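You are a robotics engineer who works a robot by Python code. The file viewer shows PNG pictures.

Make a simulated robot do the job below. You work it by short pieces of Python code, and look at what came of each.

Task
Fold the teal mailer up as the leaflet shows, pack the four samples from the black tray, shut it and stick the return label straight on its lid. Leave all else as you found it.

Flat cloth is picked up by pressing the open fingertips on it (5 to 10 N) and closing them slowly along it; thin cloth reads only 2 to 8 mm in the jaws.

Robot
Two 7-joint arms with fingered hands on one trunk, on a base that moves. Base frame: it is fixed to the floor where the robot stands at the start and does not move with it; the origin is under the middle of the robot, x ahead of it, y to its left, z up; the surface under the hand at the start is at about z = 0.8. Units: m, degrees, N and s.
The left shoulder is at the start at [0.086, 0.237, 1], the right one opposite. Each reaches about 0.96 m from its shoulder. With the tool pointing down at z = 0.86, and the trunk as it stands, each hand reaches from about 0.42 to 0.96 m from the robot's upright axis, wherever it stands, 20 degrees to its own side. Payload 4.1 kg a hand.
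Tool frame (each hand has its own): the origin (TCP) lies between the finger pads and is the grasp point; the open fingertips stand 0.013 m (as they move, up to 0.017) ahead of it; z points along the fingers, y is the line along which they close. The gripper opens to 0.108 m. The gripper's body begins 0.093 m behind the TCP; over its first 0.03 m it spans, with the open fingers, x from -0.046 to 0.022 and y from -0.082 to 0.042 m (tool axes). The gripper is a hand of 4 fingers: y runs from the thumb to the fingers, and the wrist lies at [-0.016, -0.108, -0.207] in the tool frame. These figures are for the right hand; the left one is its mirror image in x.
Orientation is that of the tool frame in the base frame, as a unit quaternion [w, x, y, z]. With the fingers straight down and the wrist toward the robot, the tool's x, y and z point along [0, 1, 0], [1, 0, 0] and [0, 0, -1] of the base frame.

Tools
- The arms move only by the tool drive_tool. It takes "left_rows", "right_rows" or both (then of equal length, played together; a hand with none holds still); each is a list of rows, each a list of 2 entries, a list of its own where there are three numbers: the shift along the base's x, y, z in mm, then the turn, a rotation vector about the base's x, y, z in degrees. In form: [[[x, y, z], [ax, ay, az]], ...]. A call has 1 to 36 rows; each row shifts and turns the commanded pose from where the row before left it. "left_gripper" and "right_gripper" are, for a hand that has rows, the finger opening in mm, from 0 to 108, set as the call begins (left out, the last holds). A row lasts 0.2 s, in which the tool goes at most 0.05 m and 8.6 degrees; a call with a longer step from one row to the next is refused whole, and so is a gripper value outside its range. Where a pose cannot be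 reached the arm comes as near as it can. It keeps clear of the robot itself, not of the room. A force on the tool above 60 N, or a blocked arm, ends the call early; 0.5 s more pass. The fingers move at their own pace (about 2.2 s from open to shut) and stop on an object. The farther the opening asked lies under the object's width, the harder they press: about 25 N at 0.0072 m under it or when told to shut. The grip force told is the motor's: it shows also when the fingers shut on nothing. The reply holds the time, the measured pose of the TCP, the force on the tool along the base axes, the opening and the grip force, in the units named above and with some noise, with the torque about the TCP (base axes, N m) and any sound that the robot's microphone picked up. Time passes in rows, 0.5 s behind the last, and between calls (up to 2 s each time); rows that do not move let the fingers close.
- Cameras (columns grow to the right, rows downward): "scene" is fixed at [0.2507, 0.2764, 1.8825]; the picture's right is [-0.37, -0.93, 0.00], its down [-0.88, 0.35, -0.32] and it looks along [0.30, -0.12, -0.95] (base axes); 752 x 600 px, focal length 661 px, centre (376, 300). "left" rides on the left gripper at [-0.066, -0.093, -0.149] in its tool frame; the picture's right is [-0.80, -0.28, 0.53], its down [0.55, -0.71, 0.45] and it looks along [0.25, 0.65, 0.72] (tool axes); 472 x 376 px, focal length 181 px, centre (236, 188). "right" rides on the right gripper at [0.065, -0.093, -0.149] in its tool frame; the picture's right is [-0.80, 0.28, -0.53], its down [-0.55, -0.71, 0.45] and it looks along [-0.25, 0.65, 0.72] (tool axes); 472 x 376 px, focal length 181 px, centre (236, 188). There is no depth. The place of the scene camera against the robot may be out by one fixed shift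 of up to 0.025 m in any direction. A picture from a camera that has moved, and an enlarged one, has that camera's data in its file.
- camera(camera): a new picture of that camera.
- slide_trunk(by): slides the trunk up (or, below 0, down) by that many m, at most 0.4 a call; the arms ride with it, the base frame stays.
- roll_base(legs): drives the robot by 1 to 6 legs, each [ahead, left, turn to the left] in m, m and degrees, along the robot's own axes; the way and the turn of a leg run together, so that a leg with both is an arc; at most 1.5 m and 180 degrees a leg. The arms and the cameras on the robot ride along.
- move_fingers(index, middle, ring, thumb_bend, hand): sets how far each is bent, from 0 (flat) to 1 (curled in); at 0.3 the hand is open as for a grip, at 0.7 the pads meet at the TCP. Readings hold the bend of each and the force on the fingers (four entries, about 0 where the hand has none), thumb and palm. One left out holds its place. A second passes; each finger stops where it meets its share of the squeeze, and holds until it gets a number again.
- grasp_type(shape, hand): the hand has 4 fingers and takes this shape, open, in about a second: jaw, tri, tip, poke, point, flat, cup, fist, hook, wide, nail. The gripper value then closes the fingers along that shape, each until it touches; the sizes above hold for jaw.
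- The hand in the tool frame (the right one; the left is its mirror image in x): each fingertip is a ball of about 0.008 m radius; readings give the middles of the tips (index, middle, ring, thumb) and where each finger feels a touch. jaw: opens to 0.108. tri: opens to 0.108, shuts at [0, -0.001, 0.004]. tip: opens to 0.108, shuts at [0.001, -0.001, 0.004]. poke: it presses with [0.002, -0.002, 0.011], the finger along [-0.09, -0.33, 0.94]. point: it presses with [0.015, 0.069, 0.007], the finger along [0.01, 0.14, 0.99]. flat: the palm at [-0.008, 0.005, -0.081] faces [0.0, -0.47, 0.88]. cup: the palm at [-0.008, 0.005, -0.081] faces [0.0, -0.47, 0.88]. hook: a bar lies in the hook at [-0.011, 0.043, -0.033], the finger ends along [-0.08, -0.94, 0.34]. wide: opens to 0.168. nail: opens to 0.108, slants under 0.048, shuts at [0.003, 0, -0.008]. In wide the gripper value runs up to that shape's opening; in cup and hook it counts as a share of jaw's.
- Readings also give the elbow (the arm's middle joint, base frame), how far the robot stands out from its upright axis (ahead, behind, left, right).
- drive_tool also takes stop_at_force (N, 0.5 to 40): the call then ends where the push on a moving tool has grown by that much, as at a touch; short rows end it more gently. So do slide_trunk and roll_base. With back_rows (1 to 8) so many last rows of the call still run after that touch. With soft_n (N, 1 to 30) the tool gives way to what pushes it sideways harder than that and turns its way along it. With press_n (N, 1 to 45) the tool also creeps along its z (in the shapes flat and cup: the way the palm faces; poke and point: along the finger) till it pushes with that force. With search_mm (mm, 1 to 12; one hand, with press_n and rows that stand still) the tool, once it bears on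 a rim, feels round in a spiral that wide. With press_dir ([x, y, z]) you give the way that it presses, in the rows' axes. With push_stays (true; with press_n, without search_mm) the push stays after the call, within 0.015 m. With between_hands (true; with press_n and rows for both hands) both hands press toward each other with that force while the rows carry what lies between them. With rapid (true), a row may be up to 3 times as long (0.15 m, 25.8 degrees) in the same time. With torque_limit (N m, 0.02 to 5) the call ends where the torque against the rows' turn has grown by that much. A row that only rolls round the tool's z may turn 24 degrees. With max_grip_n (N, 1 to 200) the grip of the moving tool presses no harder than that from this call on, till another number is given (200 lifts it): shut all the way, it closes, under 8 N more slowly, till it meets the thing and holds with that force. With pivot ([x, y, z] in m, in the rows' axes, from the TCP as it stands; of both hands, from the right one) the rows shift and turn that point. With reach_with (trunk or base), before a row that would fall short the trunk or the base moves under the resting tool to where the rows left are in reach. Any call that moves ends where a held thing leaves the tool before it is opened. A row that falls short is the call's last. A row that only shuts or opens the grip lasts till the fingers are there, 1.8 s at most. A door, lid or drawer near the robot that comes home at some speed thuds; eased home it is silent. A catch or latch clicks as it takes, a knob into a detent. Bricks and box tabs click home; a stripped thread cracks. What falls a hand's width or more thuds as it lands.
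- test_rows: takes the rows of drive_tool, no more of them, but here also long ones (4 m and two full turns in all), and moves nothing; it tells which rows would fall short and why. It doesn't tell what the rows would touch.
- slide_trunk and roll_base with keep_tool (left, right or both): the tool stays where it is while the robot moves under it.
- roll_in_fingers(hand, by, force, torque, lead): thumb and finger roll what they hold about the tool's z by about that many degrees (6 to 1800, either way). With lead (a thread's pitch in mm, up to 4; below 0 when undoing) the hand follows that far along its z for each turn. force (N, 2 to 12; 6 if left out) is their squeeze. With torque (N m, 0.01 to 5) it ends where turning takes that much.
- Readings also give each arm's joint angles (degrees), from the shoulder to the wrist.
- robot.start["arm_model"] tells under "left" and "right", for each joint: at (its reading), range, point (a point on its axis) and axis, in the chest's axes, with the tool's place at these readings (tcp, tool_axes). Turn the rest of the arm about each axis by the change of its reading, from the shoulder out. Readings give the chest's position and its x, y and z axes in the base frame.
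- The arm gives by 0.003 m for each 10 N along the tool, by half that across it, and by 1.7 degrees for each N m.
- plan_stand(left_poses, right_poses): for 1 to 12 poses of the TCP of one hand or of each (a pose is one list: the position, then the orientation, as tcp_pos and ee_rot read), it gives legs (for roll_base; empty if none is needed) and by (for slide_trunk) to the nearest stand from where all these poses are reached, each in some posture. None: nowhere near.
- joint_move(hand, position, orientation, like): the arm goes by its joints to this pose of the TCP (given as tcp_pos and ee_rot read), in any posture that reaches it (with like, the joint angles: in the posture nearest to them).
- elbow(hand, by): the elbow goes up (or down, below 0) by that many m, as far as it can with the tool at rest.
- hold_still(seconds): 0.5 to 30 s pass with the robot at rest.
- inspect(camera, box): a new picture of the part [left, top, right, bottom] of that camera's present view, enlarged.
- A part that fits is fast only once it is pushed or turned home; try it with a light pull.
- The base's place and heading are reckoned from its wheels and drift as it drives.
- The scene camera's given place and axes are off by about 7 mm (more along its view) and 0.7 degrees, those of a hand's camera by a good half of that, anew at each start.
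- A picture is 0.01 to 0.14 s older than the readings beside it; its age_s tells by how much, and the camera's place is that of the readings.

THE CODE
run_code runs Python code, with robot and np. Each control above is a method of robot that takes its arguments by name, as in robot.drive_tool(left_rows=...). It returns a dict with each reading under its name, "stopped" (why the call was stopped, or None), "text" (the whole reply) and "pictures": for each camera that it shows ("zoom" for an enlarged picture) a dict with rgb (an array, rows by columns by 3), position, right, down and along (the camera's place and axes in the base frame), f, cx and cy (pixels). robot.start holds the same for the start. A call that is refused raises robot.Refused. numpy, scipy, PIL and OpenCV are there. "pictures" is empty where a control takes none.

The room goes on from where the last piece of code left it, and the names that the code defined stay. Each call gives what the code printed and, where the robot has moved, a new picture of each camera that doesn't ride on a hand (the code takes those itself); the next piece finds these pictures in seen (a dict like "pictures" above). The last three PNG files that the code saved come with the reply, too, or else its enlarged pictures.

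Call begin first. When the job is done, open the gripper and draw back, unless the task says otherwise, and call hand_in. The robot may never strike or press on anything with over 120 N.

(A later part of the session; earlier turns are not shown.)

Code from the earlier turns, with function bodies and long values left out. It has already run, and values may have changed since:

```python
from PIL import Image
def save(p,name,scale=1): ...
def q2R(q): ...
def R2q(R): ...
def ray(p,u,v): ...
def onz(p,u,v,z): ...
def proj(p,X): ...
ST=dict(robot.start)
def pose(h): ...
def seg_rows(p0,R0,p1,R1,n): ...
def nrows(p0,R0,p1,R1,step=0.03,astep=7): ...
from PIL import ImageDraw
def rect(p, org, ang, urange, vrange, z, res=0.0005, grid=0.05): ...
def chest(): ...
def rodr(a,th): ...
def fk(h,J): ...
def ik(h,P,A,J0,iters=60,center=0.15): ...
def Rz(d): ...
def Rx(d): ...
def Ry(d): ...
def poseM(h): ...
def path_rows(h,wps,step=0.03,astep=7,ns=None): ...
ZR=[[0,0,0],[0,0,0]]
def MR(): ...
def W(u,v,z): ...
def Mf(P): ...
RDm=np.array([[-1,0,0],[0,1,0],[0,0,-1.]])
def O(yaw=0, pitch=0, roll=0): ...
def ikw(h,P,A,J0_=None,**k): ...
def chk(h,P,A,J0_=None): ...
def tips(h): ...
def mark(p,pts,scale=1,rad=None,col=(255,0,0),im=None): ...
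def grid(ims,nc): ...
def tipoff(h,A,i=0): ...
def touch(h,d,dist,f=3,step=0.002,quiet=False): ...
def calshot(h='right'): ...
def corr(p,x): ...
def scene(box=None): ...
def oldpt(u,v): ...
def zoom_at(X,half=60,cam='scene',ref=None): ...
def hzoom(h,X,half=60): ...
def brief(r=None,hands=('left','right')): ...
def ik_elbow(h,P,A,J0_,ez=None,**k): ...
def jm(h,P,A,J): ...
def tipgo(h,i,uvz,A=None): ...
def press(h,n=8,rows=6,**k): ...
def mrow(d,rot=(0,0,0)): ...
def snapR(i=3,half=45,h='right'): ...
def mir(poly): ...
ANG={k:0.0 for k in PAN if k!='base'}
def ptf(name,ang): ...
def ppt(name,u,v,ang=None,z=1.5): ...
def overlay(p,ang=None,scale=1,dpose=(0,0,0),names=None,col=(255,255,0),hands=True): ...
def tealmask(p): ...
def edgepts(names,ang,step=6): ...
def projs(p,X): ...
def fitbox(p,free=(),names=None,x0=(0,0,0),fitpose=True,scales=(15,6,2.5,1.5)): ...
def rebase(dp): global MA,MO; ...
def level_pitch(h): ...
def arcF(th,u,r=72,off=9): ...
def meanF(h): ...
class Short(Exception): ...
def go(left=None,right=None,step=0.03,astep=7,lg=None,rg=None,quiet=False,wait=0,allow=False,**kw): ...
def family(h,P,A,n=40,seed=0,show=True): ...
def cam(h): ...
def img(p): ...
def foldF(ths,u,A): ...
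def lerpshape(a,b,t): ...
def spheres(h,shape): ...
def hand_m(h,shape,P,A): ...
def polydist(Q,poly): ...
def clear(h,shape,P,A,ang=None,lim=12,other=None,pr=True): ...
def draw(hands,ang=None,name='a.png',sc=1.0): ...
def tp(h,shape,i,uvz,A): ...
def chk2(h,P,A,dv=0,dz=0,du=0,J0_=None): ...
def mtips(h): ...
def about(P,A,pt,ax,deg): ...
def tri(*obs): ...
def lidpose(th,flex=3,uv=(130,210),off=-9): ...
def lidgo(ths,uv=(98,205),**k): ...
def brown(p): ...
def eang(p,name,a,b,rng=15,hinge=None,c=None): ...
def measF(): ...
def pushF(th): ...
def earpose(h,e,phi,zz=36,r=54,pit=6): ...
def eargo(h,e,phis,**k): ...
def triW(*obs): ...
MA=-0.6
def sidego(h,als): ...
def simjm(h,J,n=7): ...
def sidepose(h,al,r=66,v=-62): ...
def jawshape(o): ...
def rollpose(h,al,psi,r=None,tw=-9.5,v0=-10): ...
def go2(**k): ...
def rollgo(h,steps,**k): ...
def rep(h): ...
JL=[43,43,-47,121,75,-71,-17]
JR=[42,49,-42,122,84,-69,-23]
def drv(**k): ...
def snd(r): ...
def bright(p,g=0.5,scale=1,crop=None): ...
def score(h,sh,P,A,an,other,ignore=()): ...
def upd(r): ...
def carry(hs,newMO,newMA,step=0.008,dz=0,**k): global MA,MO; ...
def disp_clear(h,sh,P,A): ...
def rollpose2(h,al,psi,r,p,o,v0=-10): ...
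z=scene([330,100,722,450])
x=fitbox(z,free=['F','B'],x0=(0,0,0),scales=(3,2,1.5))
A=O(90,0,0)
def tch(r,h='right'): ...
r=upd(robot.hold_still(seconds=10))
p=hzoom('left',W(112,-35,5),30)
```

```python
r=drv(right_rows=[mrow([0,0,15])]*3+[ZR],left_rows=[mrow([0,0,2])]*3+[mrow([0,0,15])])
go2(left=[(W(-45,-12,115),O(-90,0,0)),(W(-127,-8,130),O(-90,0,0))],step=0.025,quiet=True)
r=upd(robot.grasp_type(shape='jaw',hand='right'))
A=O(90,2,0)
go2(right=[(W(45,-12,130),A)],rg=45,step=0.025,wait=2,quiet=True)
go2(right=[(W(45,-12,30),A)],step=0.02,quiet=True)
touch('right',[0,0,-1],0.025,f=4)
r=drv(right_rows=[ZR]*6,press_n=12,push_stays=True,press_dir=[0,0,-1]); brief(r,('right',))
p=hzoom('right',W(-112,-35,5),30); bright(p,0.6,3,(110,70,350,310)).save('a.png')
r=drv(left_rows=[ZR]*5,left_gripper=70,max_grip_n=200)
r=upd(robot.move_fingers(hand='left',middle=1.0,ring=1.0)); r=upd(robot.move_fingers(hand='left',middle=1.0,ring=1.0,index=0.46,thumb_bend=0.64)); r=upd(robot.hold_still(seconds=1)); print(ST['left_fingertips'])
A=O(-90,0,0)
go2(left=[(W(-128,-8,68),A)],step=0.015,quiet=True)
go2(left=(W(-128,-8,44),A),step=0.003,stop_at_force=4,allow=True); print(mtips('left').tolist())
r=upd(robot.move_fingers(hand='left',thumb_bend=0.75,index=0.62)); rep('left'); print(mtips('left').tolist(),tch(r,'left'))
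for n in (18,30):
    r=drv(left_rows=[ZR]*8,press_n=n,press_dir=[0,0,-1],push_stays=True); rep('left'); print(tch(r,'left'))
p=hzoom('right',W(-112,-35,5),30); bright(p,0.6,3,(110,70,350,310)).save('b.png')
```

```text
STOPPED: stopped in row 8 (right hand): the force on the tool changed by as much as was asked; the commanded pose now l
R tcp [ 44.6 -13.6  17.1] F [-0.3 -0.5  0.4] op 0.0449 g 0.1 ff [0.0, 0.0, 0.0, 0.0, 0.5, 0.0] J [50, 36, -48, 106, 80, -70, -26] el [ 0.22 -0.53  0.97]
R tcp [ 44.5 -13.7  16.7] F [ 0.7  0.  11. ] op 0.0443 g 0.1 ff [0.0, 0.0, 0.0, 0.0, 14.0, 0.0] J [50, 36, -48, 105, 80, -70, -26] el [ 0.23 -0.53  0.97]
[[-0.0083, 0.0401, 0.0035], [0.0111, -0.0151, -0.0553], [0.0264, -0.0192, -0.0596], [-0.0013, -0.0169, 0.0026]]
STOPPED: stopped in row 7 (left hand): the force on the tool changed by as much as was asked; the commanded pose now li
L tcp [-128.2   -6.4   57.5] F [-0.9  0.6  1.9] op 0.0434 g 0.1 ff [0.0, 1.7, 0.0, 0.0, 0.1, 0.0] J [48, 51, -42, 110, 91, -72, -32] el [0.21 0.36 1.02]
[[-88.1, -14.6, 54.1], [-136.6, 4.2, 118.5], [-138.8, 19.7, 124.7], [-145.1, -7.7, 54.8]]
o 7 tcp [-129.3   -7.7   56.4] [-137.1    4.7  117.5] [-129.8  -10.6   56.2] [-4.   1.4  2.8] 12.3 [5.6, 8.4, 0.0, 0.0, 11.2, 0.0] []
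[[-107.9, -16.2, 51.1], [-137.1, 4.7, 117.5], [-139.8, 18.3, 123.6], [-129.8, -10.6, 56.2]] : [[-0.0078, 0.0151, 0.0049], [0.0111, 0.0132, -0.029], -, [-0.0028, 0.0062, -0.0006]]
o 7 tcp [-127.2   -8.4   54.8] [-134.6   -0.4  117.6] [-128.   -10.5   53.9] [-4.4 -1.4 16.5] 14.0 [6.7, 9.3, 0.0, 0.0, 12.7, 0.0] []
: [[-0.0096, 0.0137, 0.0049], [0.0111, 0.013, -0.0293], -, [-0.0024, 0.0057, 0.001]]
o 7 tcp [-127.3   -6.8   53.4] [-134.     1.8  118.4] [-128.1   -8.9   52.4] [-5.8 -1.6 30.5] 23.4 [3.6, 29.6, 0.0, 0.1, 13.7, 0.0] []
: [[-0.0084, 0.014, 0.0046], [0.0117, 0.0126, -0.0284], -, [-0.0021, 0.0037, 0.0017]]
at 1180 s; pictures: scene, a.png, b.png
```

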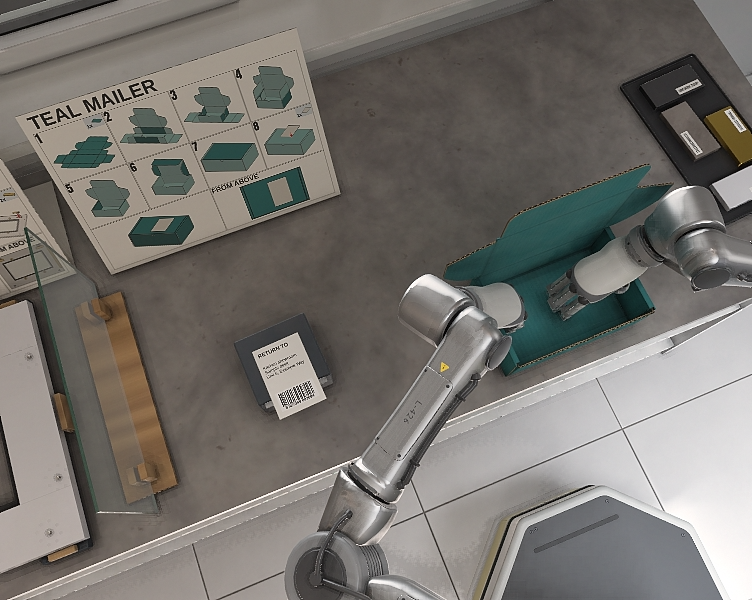

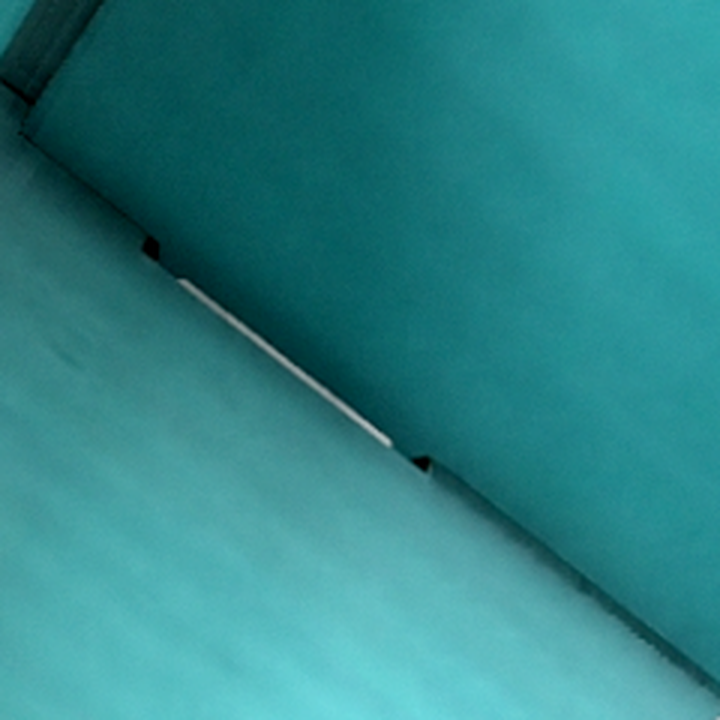

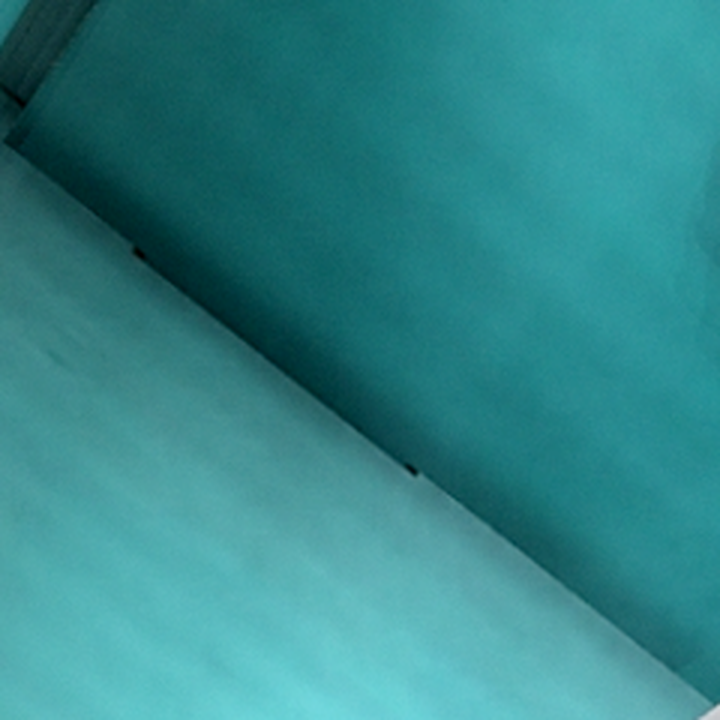

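```python
r=upd(robot.hold_still(seconds=15))
r=drv(left_rows=[ZR]*8,press_n=5,press_dir=[0,0,-1]); rep('left')
r=upd(robot.move_fingers(hand='left',thumb_bend=0.62,index=0.46))
r=drv(left_rows=[mrow([0,0,2])]*5+[mrow([0,0,15])]*5+[ZR]*2); rep('left')
p=hzoom('right',W(-112,-35,5),30); bright(p,0.6,2,(110,70,350,310)).save('a.png')
r=drv(right_rows=[mrow([0,0,2])]*3+[mrow([0,0,20])]*6,left_rows=[mrow([-10,0,6])]*9)
r=upd(robot.grasp_type(shape='jaw',hand='left'))
brief()
go2(right=(W(150,-40,200),O(90,0,0)),step=0.03,quiet=True)
z=scene([600,40,752,230]); save(z,'b.png',1.6); ZT0=z
print(z['rgb'].shape)
```

```text
o 7 tcp [-127.9   -7.6   55.2] [-136.4    1.8  117.2] [-129.3   -9.8   55.6] [-3.2  1.2  6. ] 12.1 [6.5, 8.8, 0.0, 0.0, 9.4, 0.0] []
o 44 tcp [-128.7   -6.7  136.7] [-135.9    3.1  199. ] [-147.7   -6.4  134.2] [ 0.1 -0.2  0.6] 0.1 [0.1, 0.0, 0.0, 0.0, 0.1, 0.0] []
L tcp [-218.7   -7.9  191.3] F [ 0.4 -0.4 -0.6] op 0.0793 g 0.1 ff [0.1, 0.0, 0.0, 0.0, 0.0, 0.0] J [54, 63, -30, 109, 108, -83, -35] el [0.19 0.4  1.1 ]
R tcp [ 45.6 -13.  138.5] F [0.7 0.3 0.8] op 0.0442 g 0.1 ff [0.0, 0.0, 0.1, 0.1, 0.1, 0.1] J [59, 39, -42, 110, 89, -77, -19] el [ 0.25 -0.54  1.03]
(600, 752, 3)
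at 1206 s; pictures: scene, a.png, b.png
```

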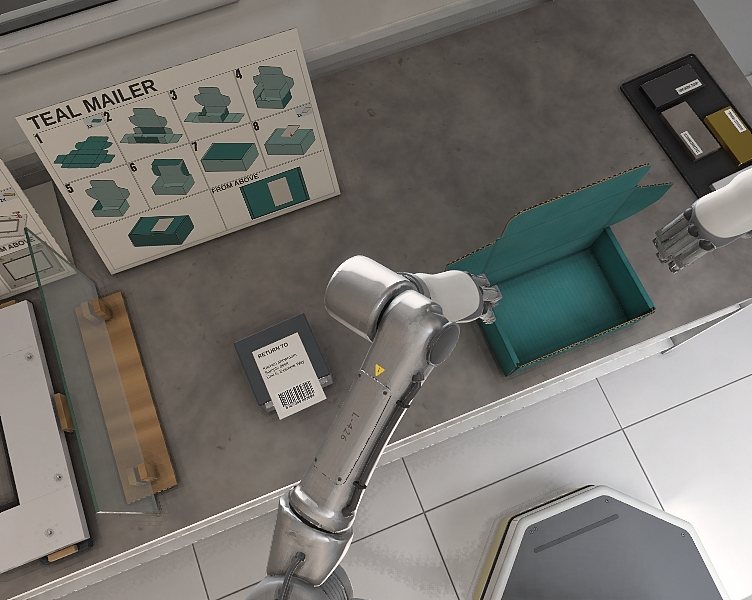

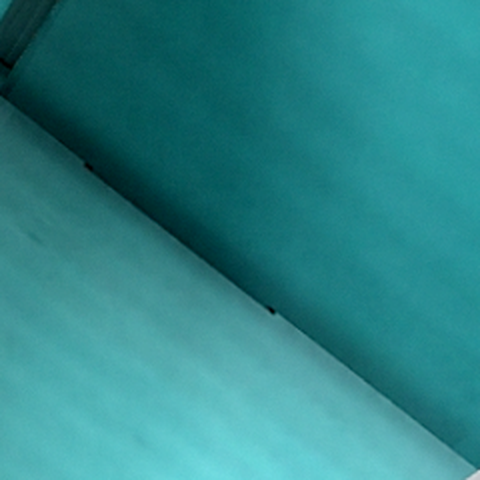

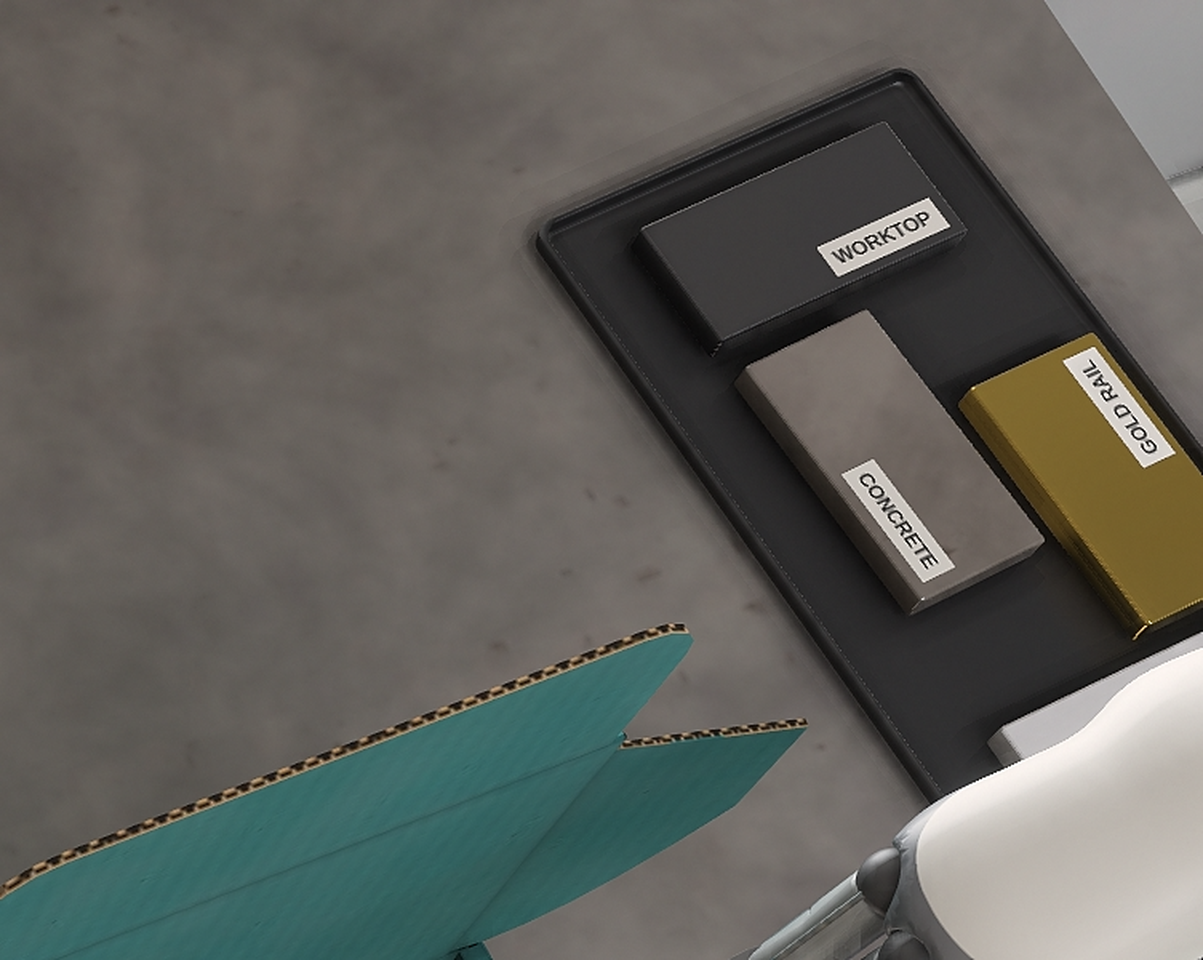

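```python
def OB(yaw=0,pitch=0,roll=0): return Rz(yaw)@Ry(roll)@Rx(pitch)@RDm
for P,A in [((0.45,-0.52,0.98),OB(0)),((0.45,-0.52,0.98),OB(30)),((0.5,-0.52,0.98),OB(60)),((0.75,-0.5,0.83),OB(0)),((0.65,-0.5,0.83),OB(90)),((0.52,-0.53,0.83),OB(0))]:
    chk('right',np.array(P),A,JR)
go2(right=[(np.array([0.44,-0.42,1.0]),OB(60)),(np.array([0.46,-0.52,0.97]),OB(0))],step=0.03,rg=108,wait=2)
p1=cam('right'); save(p1,'a.png',2.2)
save(scene([600,40,752,230]),'b.png',1.6)
```

```text
right J [ 57  75 -40  89 121 -86 -62] err 0.0000 margin 29 elbow [ 0.13 -0.7   1.15] wrist [518.  16. 388.]
right J [  74   70  -62   77  130 -100  -93] err 0.0000 margin 15 elbow [ 0.18 -0.66  1.19] wrist [495.  71. 388.]
right J [  88   53  -82   51  128 -115 -129] err 0.0027 margin 0 elbow [ 0.26 -0.56  1.21] wrist [447. 157. 388.]
right J [ 75  32 -38  19  91 -87 -94] err 0.1208 margin 17 elbow [ 0.31 -0.47  1.11] wrist [451. 180. 260.]
right J [  78   34  -71   37   92 -112 -163] err 0.0948 margin 3 elbow [ 0.31 -0.47  1.12] wrist [349. 198. 279.]
right J [ 55  57 -43  65 110 -85 -78] err 0.0000 margin 30 elbow [ 0.19 -0.64  1.07] wrist [528.  86. 238.]
R tcp [403.8   9.1 167.8] F [-0.1  0.3 -0.1] op 0.1054 g 0.0 ff [0.0, 0.0, 0.0, 0.0, 0.0, 0.1] J [63, 76, -52, 89, 124, -80, -65] el [ 0.13 -0.69  1.17]
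at 1211 s; pictures: scene, a.png, b.png
```

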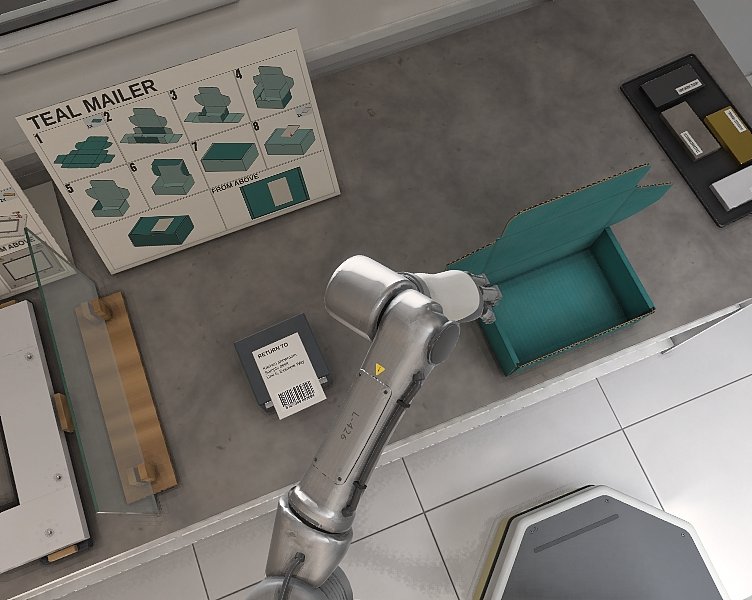

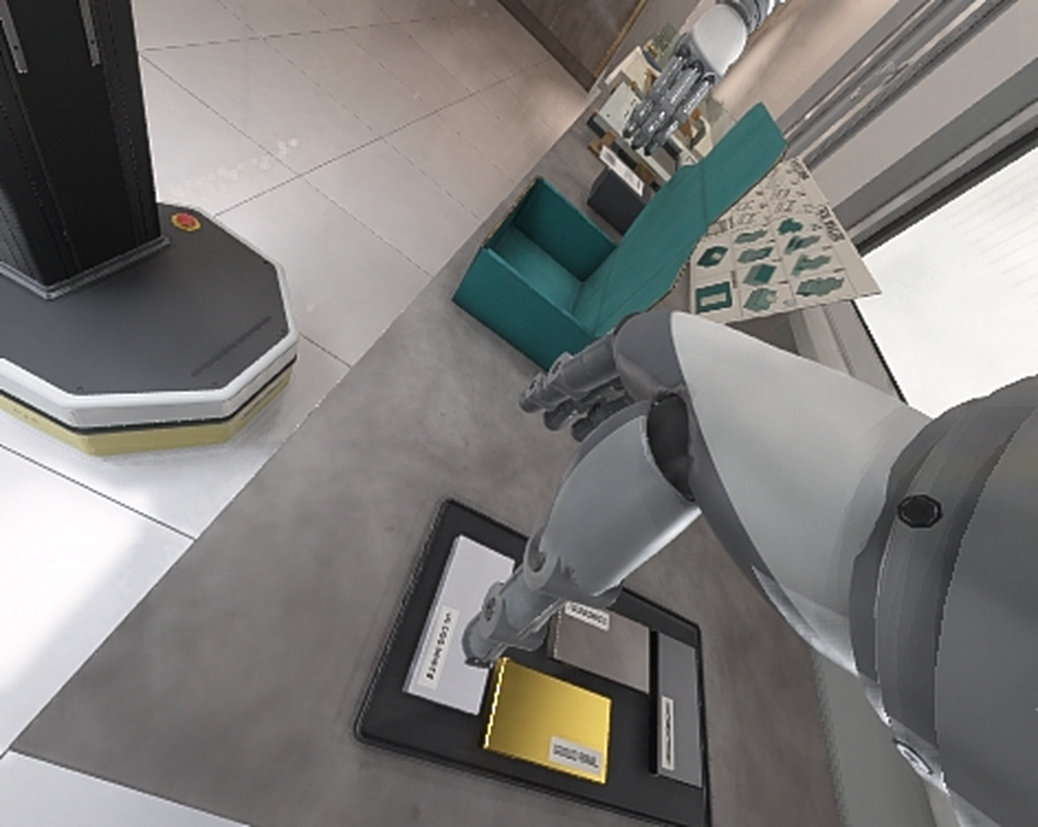

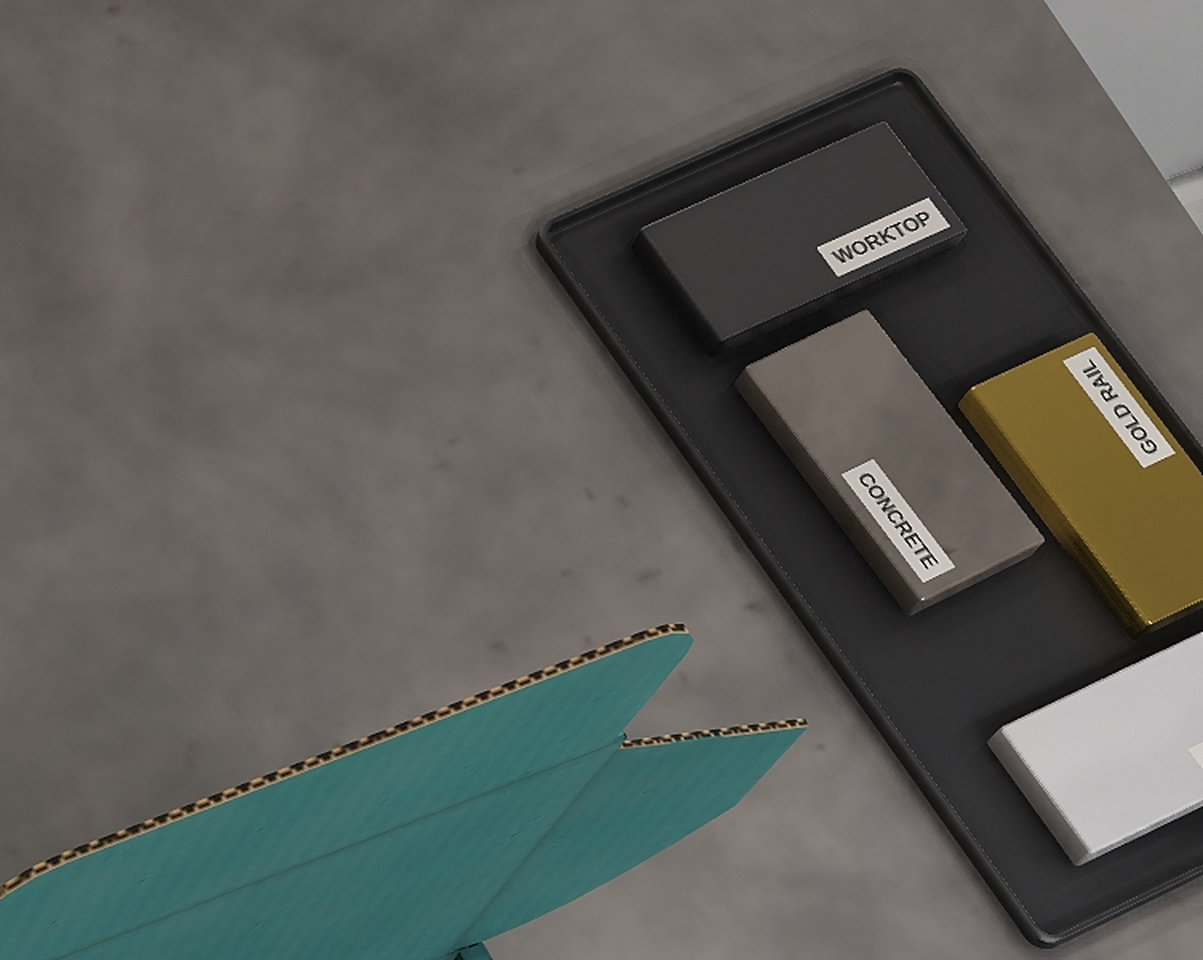

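```python
def OB(yaw=0,pitch=0,roll=0): return Rz(yaw-90)@Ry(roll)@Rx(pitch)@RDm
print(np.abs(OB(0)-Rz(-MA)@O(0)).max())
ZS=scene([600,40,752,230])
ZH=robot.inspect(camera='right',box=[155,215,345,376])['pictures']['zoom']; print(ZH['rgb'].shape); save(ZH,'a.png',2.4)
for nm,t,b in [('work',(721,343),(712,355)),('work',(641,231),(633,247)),('conc',(921,599),(912,614)),('conc',(744,369),(736,385)),('gold',(971,388),(959,404)),('white',(1089,851),(1079,865))]:
    B=onz(ZS,b[0]/1.6,b[1]/1.6,0.803)
    e=[(np.linalg.norm(proj(ZS,B+[0,0,h/1000])*1.6-np.array(t)),h) for h in np.arange(0,30,0.5)]
    print(nm,B.round(4),min(e))
```

```text
1.1115876934862078e-16
(376, 472, 3)
work [ 0.727  -0.4733  0.803 ] (np.float64(0.8330384197377615), np.float64(8.0))
work [ 0.7796 -0.469   0.803 ] (np.float64(1.5281988376831077), np.float64(9.0))
conc [ 0.6043 -0.4867  0.803 ] (np.float64(3.167638107042643), np.float64(9.0))
conc [ 0.7123 -0.4752  0.803 ] (np.float64(2.6356069323206794), np.float64(9.0))
gold [ 0.6746 -0.548   0.803 ] (np.float64(0.8234214370986697), np.float64(10.0))
white [ 0.4951 -0.4902  0.803 ] (np.float64(3.8636945195740293), np.float64(9.0))
at 1211 s; pictures: a.png
```

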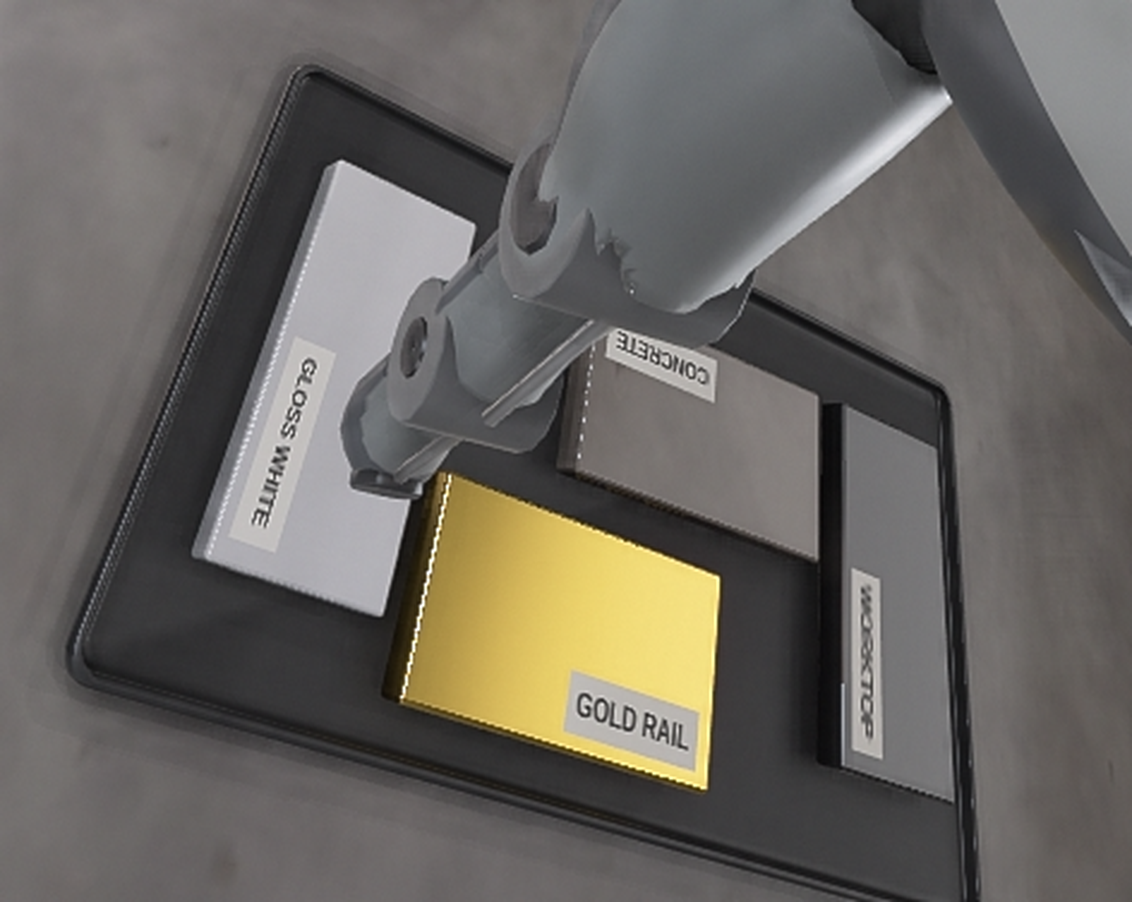

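```python
prs={'white':[((1089,851),(342,160)),((999,728),(476,225))],'gold':[((1148,622),(447,474)),((971,388),(720,575)),((1092,332),(708,790))],
'conc':[((1043,541),(577,470)),((868,310),(819,560)),((744,369),(818,396))],'work':[((721,343),(843,404)),((967,229),(840,766)),((641,231),(937,447)),((884,121),(953,802))]}
for n,l in prs.items():
    for s,h in l:
        X=tri((ZS,s[0]/1.6,s[1]/1.6),(ZH,h[0]/2.4,h[1]/2.4))
        print(n,X, onz(ZS,s[0]/1.6,s[1]/1.6,0.814).round(4), onz(ZH,h[0]/2.4,h[1]/2.4,0.814).round(4))
for h in [(207,557),(384,617),(403,702)]: print(onz(ZH,h[0]/2.4,h[1]/2.4,0.814).round(4))
print(onz(ZS,921/1.6,599/1.6,0.814).round(4))
print('tray',[onz(ZS,a/1.6,b/1.6,0.810).round(4) for a,b in [(540,228),(905,68),(1045,935)]],[onz(ZH,a/2.4,b/2.4,0.810).round(4) for a,b in [(305,65),(75,675),(945,388)]])
```

```text
white (array([370.8,  43.4,  15.3]), [2.6, 2.6]) [ 0.496  -0.4883  0.814 ] [ 0.4907 -0.4861  0.814 ]
white (array([367.1,  96.8,  14.1]), [3.0, 3.0]) [ 0.5494 -0.484   0.814 ] [ 0.5432 -0.4826  0.814 ]
gold (array([437.7, 112.7,  14.4]), [3.8, 3.8]) [ 0.5665 -0.5557  0.814 ] [ 0.5585 -0.5526  0.814 ]
gold (array([429.3, 221.3,  13.4]), [3.7, 3.7]) [ 0.6744 -0.547   0.814 ] [ 0.6658 -0.5437  0.814 ]
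gold (array([482.3, 225.3,  14.3]), [3.6, 3.6]) [ 0.6787 -0.601   0.814 ] [ 0.6711 -0.5961  0.814 ]
conc (array([420.6, 156.4,  14.2]), [2.9, 2.9]) [ 0.6091 -0.538   0.814 ] [ 0.6029 -0.5354  0.814 ]
conc (array([411. , 264.7,  13.6]), [3.6, 3.6]) [ 0.7177 -0.5288  0.814 ] [ 0.7091 -0.5253  0.814 ]
conc (array([357.7, 260.7,  11.3]), [3.4, 3.4]) [ 0.7124 -0.4734  0.814 ] [ 0.7029 -0.4736  0.814 ]
work (array([355.4, 273.8,  11.4]), [3.3, 3.3]) [ 0.7254 -0.4711  0.814 ] [ 0.7162 -0.4712  0.814 ]
work (array([463.6, 281.8,  12.4]), [4.3, 4.3]) [ 0.7349 -0.5812  0.814 ] [ 0.7242 -0.5772  0.814 ]
work (array([351.3, 327.4,  11.8]), [3.5, 3.5]) [ 0.7792 -0.4674  0.814 ] [ 0.769  -0.4667  0.814 ]
work (array([459.6, 335.7,  12.1]), [4.1, 4.1]) [ 0.7884 -0.5769  0.814 ] [ 0.7773 -0.573   0.814 ]
[ 0.4987 -0.5933  0.814 ]
[ 0.552  -0.5898  0.814 ]
[ 0.5646 -0.6047  0.814 ]
[ 0.6048 -0.4848  0.814 ]
tray [array([ 0.7964, -0.4357,  0.81  ]), array([ 0.8086, -0.6   ,  0.81  ]), array([ 0.4747, -0.4599,  0.81  ])] [array([ 0.4671, -0.4626,  0.81  ]), array([ 0.4808, -0.6232,  0.81  ]), array([ 0.7789, -0.44  ,  0.81  ])]
at 1211 s; pictures: none, as the robot has not moved
```

```python
TILE={'white':(np.array([0.5245,-0.539]),4.6),'gold':(np.array([0.620,-0.5775]),94.6),'conc':(np.array([0.6585,-0.505]),95.3),'work':(np.array([0.754,-0.523]),4.5)}
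for d in [(0.10,-0.03),(0.13,-0.03)]:
    print(d); dd=np.r_[d,0]
    for n,(c,y) in TILE.items():
        for z in (0.817,0.95):
            print(n,end=' '); chk('right',np.r_[c,z]-dd,OB(y),JR)
    for u in (-40,40):
        for z in (17,140):
            print('box',u,end=' '); chk('right',W(u,-10,z)-dd,O(90),JR)
    print('left',end=' '); chk('left',W(-300,-60,260)-dd*0,O(-90),JL)
```

```text
(0.1, -0.03)
white right J [ 21  72 -38 123  39 -59  52] err 0.0000 margin 21 elbow [ 0.03 -0.72  1.04] wrist [ 418. -137.  225.]
white right J [ 36  86 -38 129  57 -63  54] err 0.0000 margin 15 elbow [ 0.04 -0.74  1.15] wrist [ 418. -137.  358.]
gold right J [ 57  55 -45  57 110 -89 -87] err 0.0000 margin 26 elbow [ 0.21 -0.62  1.07] wrist [544.  95. 225.]
gold right J [ 67  63 -50  62 119 -94 -79] err 0.0000 margin 21 elbow [ 0.2  -0.64  1.15] wrist [544.  95. 358.]
conc right J [ 61  47 -47  52 107 -87 -84] err 0.0000 margin 28 elbow [ 0.24 -0.57  1.07] wrist [471. 135. 225.]
conc right J [ 71  54 -51  59 115 -92 -76] err 0.0000 margin 23 elbow [ 0.24 -0.6   1.14] wrist [471. 135. 358.]
work right J [ 51  48 -47  75  51 -57  29] err 0.0000 margin 58 elbow [ 0.21 -0.6   1.02] wrist [402.  92. 225.]
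work right J [ 65  58 -55  81  63 -62  33] err 0.0000 margin 53 elbow [ 0.22 -0.62  1.12] wrist [402.  92. 358.]
box -40 right J [ 60  32 -69 117  67 -58   1] err 0.0000 margin 27 elbow [ 0.26 -0.49  1.01] wrist [ 43. -94. 225.]
box -40 right J [ 74  37 -66 122  80 -59   7] err 0.0000 margin 22 elbow [ 0.29 -0.5   1.11] wrist [ 43. -94. 348.]
box 40 right J [ 55  43 -65 123  71 -58  -6] err 0.0000 margin 21 elbow [ 0.23 -0.56  1.01] wrist [123. -94. 225.]
box 40 right J [ 69  48 -61 128  86 -60   0] err 0.0000 margin 16 elbow [ 0.26 -0.57  1.11] wrist [123. -94. 348.]
left left J [ 54  81 -29 110 125 -83 -43] err 0.0000 margin 32 elbow [0.11 0.45 1.18] wrist [-414.  -44.  468.]
(0.13, -0.03)
white right J [ 16  75 -36 127  37 -59  55] err 0.0000 margin 17 elbow [ 0.   -0.73  1.04] wrist [ 418. -167.  225.]
white right J [ 28  88 -32 134  57 -63  56] err 0.0000 margin 10 elbow [ 0.01 -0.74  1.15] wrist [ 418. -167.  358.]
gold right J [ 52  60 -44  68 112 -86 -83] err 0.0000 margin 29 elbow [ 0.17 -0.65  1.07] wrist [544.  65. 225.]
gold right J [ 63  68 -47  73 120 -91 -76] err 0.0000 margin 24 elbow [ 0.17 -0.67  1.15] wrist [544.  65. 358.]
conc right J [ 57  52 -46  65 109 -84 -79] err 0.0000 margin 31 elbow [ 0.21 -0.61  1.06] wrist [471. 105. 225.]
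conc right J [ 67  60 -49  70 117 -89 -71] err 0.0000 margin 26 elbow [ 0.21 -0.63  1.14] wrist [471. 105. 358.]
work right J [ 48  52 -47  83  49 -57  34] err 0.0000 margin 58 elbow [ 0.19 -0.62  1.02] wrist [402.  62. 225.]
work right J [ 63  62 -56  90  63 -62  38] err 0.0000 margin 53 elbow [ 0.2  -0.65  1.12] wrist [402.  62. 358.]
box -40 right J [ 59  33 -71 122  62 -59   6] err 0.0000 margin 22 elbow [ 0.26 -0.5   1.  ] wrist [  43. -124.  225.]
box -40 right J [ 74  38 -67 127  77 -59  12] err 0.0000 margin 17 elbow [ 0.29 -0.5   1.11] wrist [  43. -124.  348.]
box 40 right J [ 53  43 -66 128  67 -59  -2] err 0.0000 margin 16 elbow [ 0.22 -0.57  1.  ] wrist [ 123. -124.  225.]
box 40 right J [ 68  49 -62 133  82 -60   5] err 0.0000 margin 11 elbow [ 0.25 -0.57  1.11] wrist [ 123. -124.  348.]
left left J [ 54  81 -29 110 125 -83 -43] err 0.0000 margin 32 elbow [0.11 0.45 1.18] wrist [-414.  -44.  468.]
at 1211 s; pictures: none, as the robot has not moved
```

```python
go2(left=(W(-300,-70,240),O(-90,0,0)),step=0.03,quiet=True)
def tile_pts(c,yaw,z=0.814,L=108,Wd=54):
    R=Rz(yaw); return [np.r_[c,z]+R@np.array([a*Wd/2000,b*L/2000,0]) for a,b in((-1,1),(1,1),(1,-1),(-1,-1))]
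def ov_tile(p,tiles,scale=2,h=None):
    im=Image.fromarray(p['rgb']); im=im.resize((int(im.width*scale),int(im.height*scale)),Image.LANCZOS); d=ImageDraw.Draw(im)
    for c,y,*z in tiles:
        pts=[tuple(proj(p,X)*scale) for X in tile_pts(c,y,*z)]; d.line(pts+pts[:1],fill=(255,0,0))
    if h:
        for X in tips(h):
            x,y=proj(p,X)*scale; rr=0.008*p['f']/((X-p['position'])@p['along'])*scale; d.ellipse([x-rr,y-rr,x+rr,y+rr],outline=(0,255,0))
    return im
c,yw=TILE['white']
Pg=np.r_[c,0]+Rz(yw)@np.array([0.002,0.019,0])
go2(right=[(np.r_[Pg[:2],0.93],OB(yw))],rg=66,step=0.03,max_grip_n=25)
go2(right=[(np.r_[Pg[:2],0.838],OB(yw))],step=0.015,wait=2)
print(np.array(tips('right')).round(4))
p=hzoom('right',np.r_[Pg[:2],0.82],85); ov_tile(p,TILE.values(),2.2,'right').save('a.png')
z=scene([650,130,752,240]); ov_tile(z,TILE.values(),1.4,'right').save('b.png')
```

```text
R tcp [404.2  76.3 130.1] F [ 0.4  0.2 -0.2] op 0.0666 g 0.1 ff [0.0, 0.0, 0.0, 0.0, 0.0, 0.1] J [61, 80, -66, 110, 61, -53, 50] el [ 0.11 -0.7   1.16]
R tcp [404.4  77.3  37.9] F [-0.2 -0.  -0.3] op 0.0666 g 0.1 ff [0.0, 0.0, 0.0, 0.1, 0.1, 0.0] J [54, 75, -69, 106, 51, -47, 54] el [ 0.12 -0.7   1.12]
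[[ 0.5663 -0.5081  0.8338]
 [ 0.5682 -0.5264  0.8337]
 [ 0.5696 -0.5443  0.8374]
 [ 0.4871 -0.527   0.8353]]
at 1218 s; pictures: scene, a.png, b.png
```

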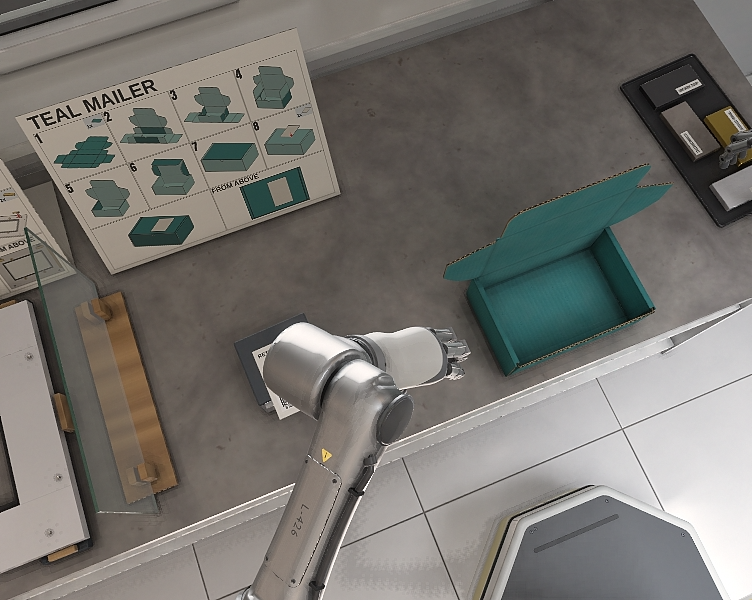

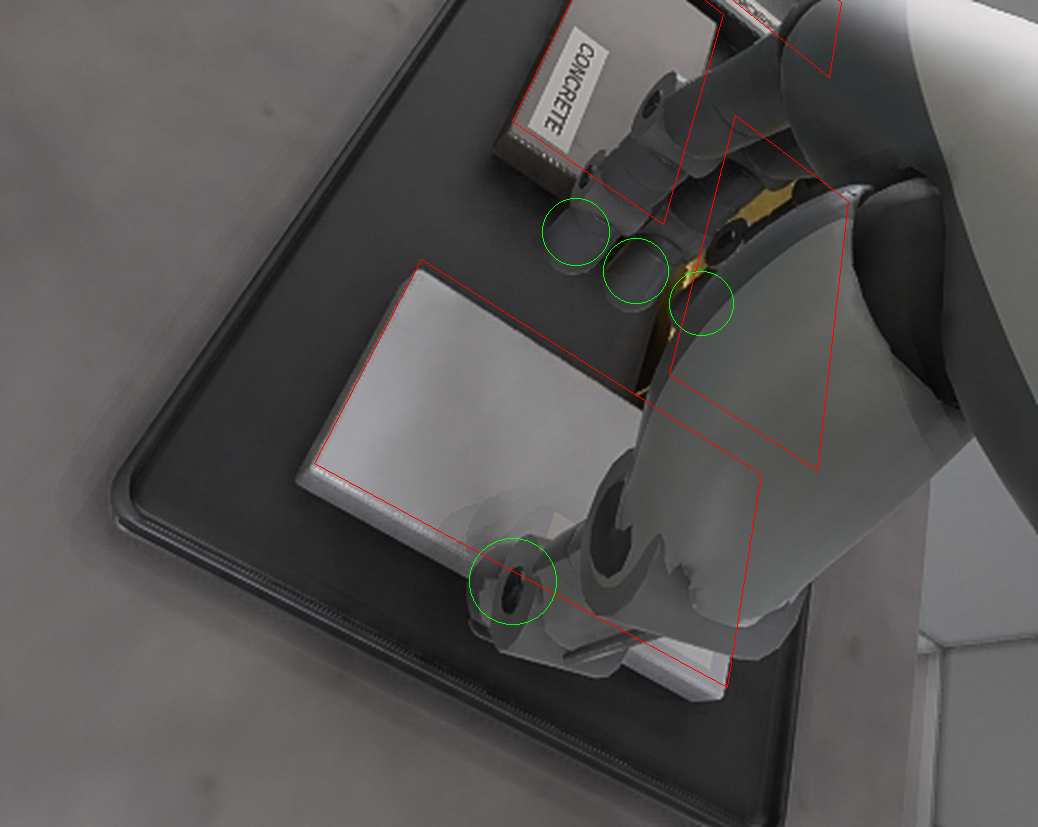

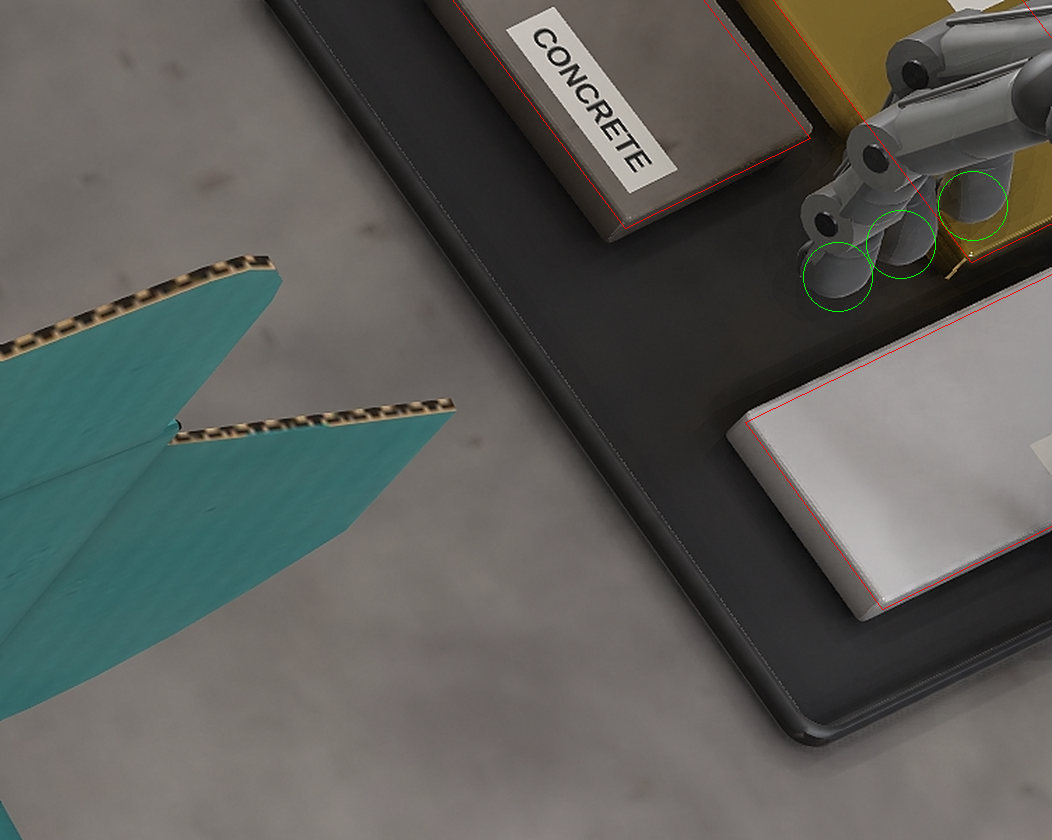

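```python
def repB(h):
    print(h,'tcp',np.round(ST[h+'_tcp_pos'],4),'F',np.round(ST.get(h+'_mean force',ST[h+'_contact_force']),1),'o',ST[h+'_opening'],'g',ST[h+'_gripper_force'],ST[h+'_finger forces'],'tips',(np.array(tips(h))*1000).round(1).tolist(),tch(ST,h))
Pg2=Pg+Rz(yw)@np.array([-0.001,0.003,0])
go2(right=[(np.r_[Pg2[:2],0.832],OB(yw))],step=0.005,quiet=True)
touch('right',[0,0,-1],0.024,f=3,quiet=True); repB('right')
p=hzoom('right',np.r_[Pg[:2],0.81],85); ov_tile(p,TILE.values(),2.2).save('a.png')
```

```text
right tcp [ 0.5227 -0.5168  0.8181] F [ 0.3 -0.5  0.9] o 0.0659 g 0.1 [0.0, 0.5, 0.0, 0.0, 0.0, 0.0] tips [[562.1, -505.0, 814.7], [564.0, -523.3, 814.6], [565.2, -541.3, 818.3], [482.8, -523.7, 814.8]] : [-, [-0.0141, 0.0401, 0.0135], -, -]
at 1221 s; pictures: scene, a.png
```

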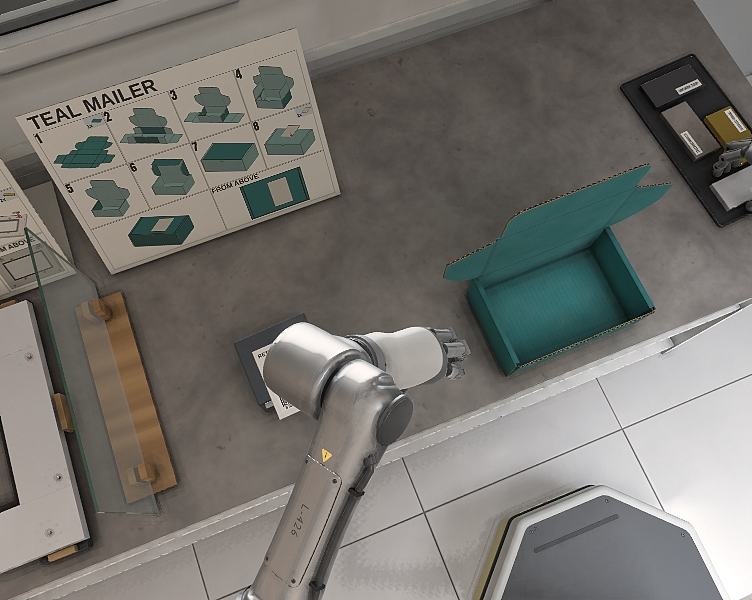

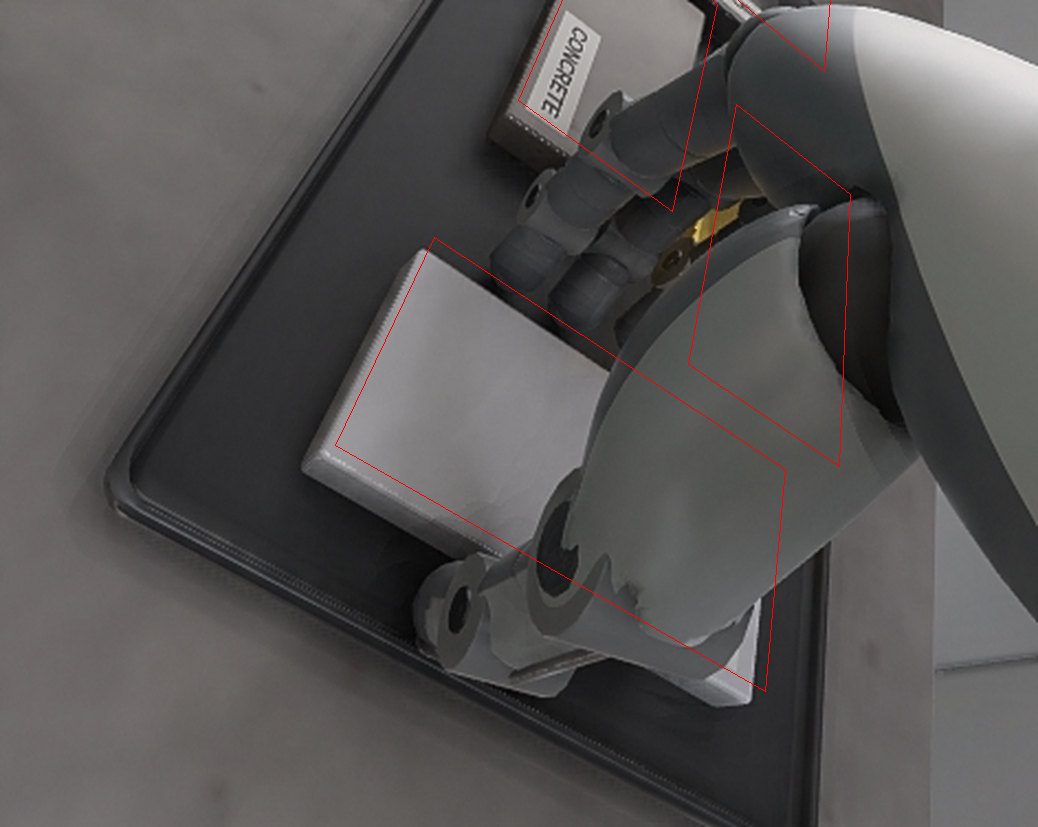

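```python
r=drv(right_rows=[ZR]*6,right_gripper=30,max_grip_n=14,press_n=2,press_dir=[0,0,-1]); repB('right')
r=upd(robot.drive_tool(right_rows=[[[0,0,4],[0,0,0]]]*5+[ZR]*3)); repB('right'); print(r['stopped'])
p=hzoom('right',np.r_[Pg[:2],0.825],85); save(p,'a.png',2)
z=scene([650,130,752,240]); save(z,'b.png',1.3)
```

```text
right tcp [ 0.5224 -0.5171  0.8181] F [-0.4 -0.   1.9] o 0.049 g 14.5 [7.9, 4.9, 1.5, 0.1, 13.9, 0.0] tips [[553.6, -505.5, 814.0], [555.3, -524.6, 814.2], [555.5, -542.5, 818.6], [488.5, -522.9, 814.5]] : [[0.0088, 0.0266, 0.0042], [-0.0092, 0.027, 0.0055], [-0.0285, 0.0261, 0.0009], [-0.0029, -0.0286, 0.0028]]
right tcp [ 0.5216 -0.5176  0.8371] F [-0.1 -0.1 -0.4] o 0.0489 g 14.0 [7.7, 4.5, 1.4, 0.1, 13.7, 0.0] tips [[552.8, -506.0, 833.0], [554.0, -524.3, 833.6], [554.7, -543.0, 837.5], [487.7, -523.4, 833.5]] : [[0.0094, 0.0272, 0.0043], [-0.0084, 0.0273, 0.0043], [-0.0271, 0.0265, 0.0024], [-0.0032, -0.0281, 0.0024]]
None
at 1226 s; pictures: scene, a.png, b.png
```

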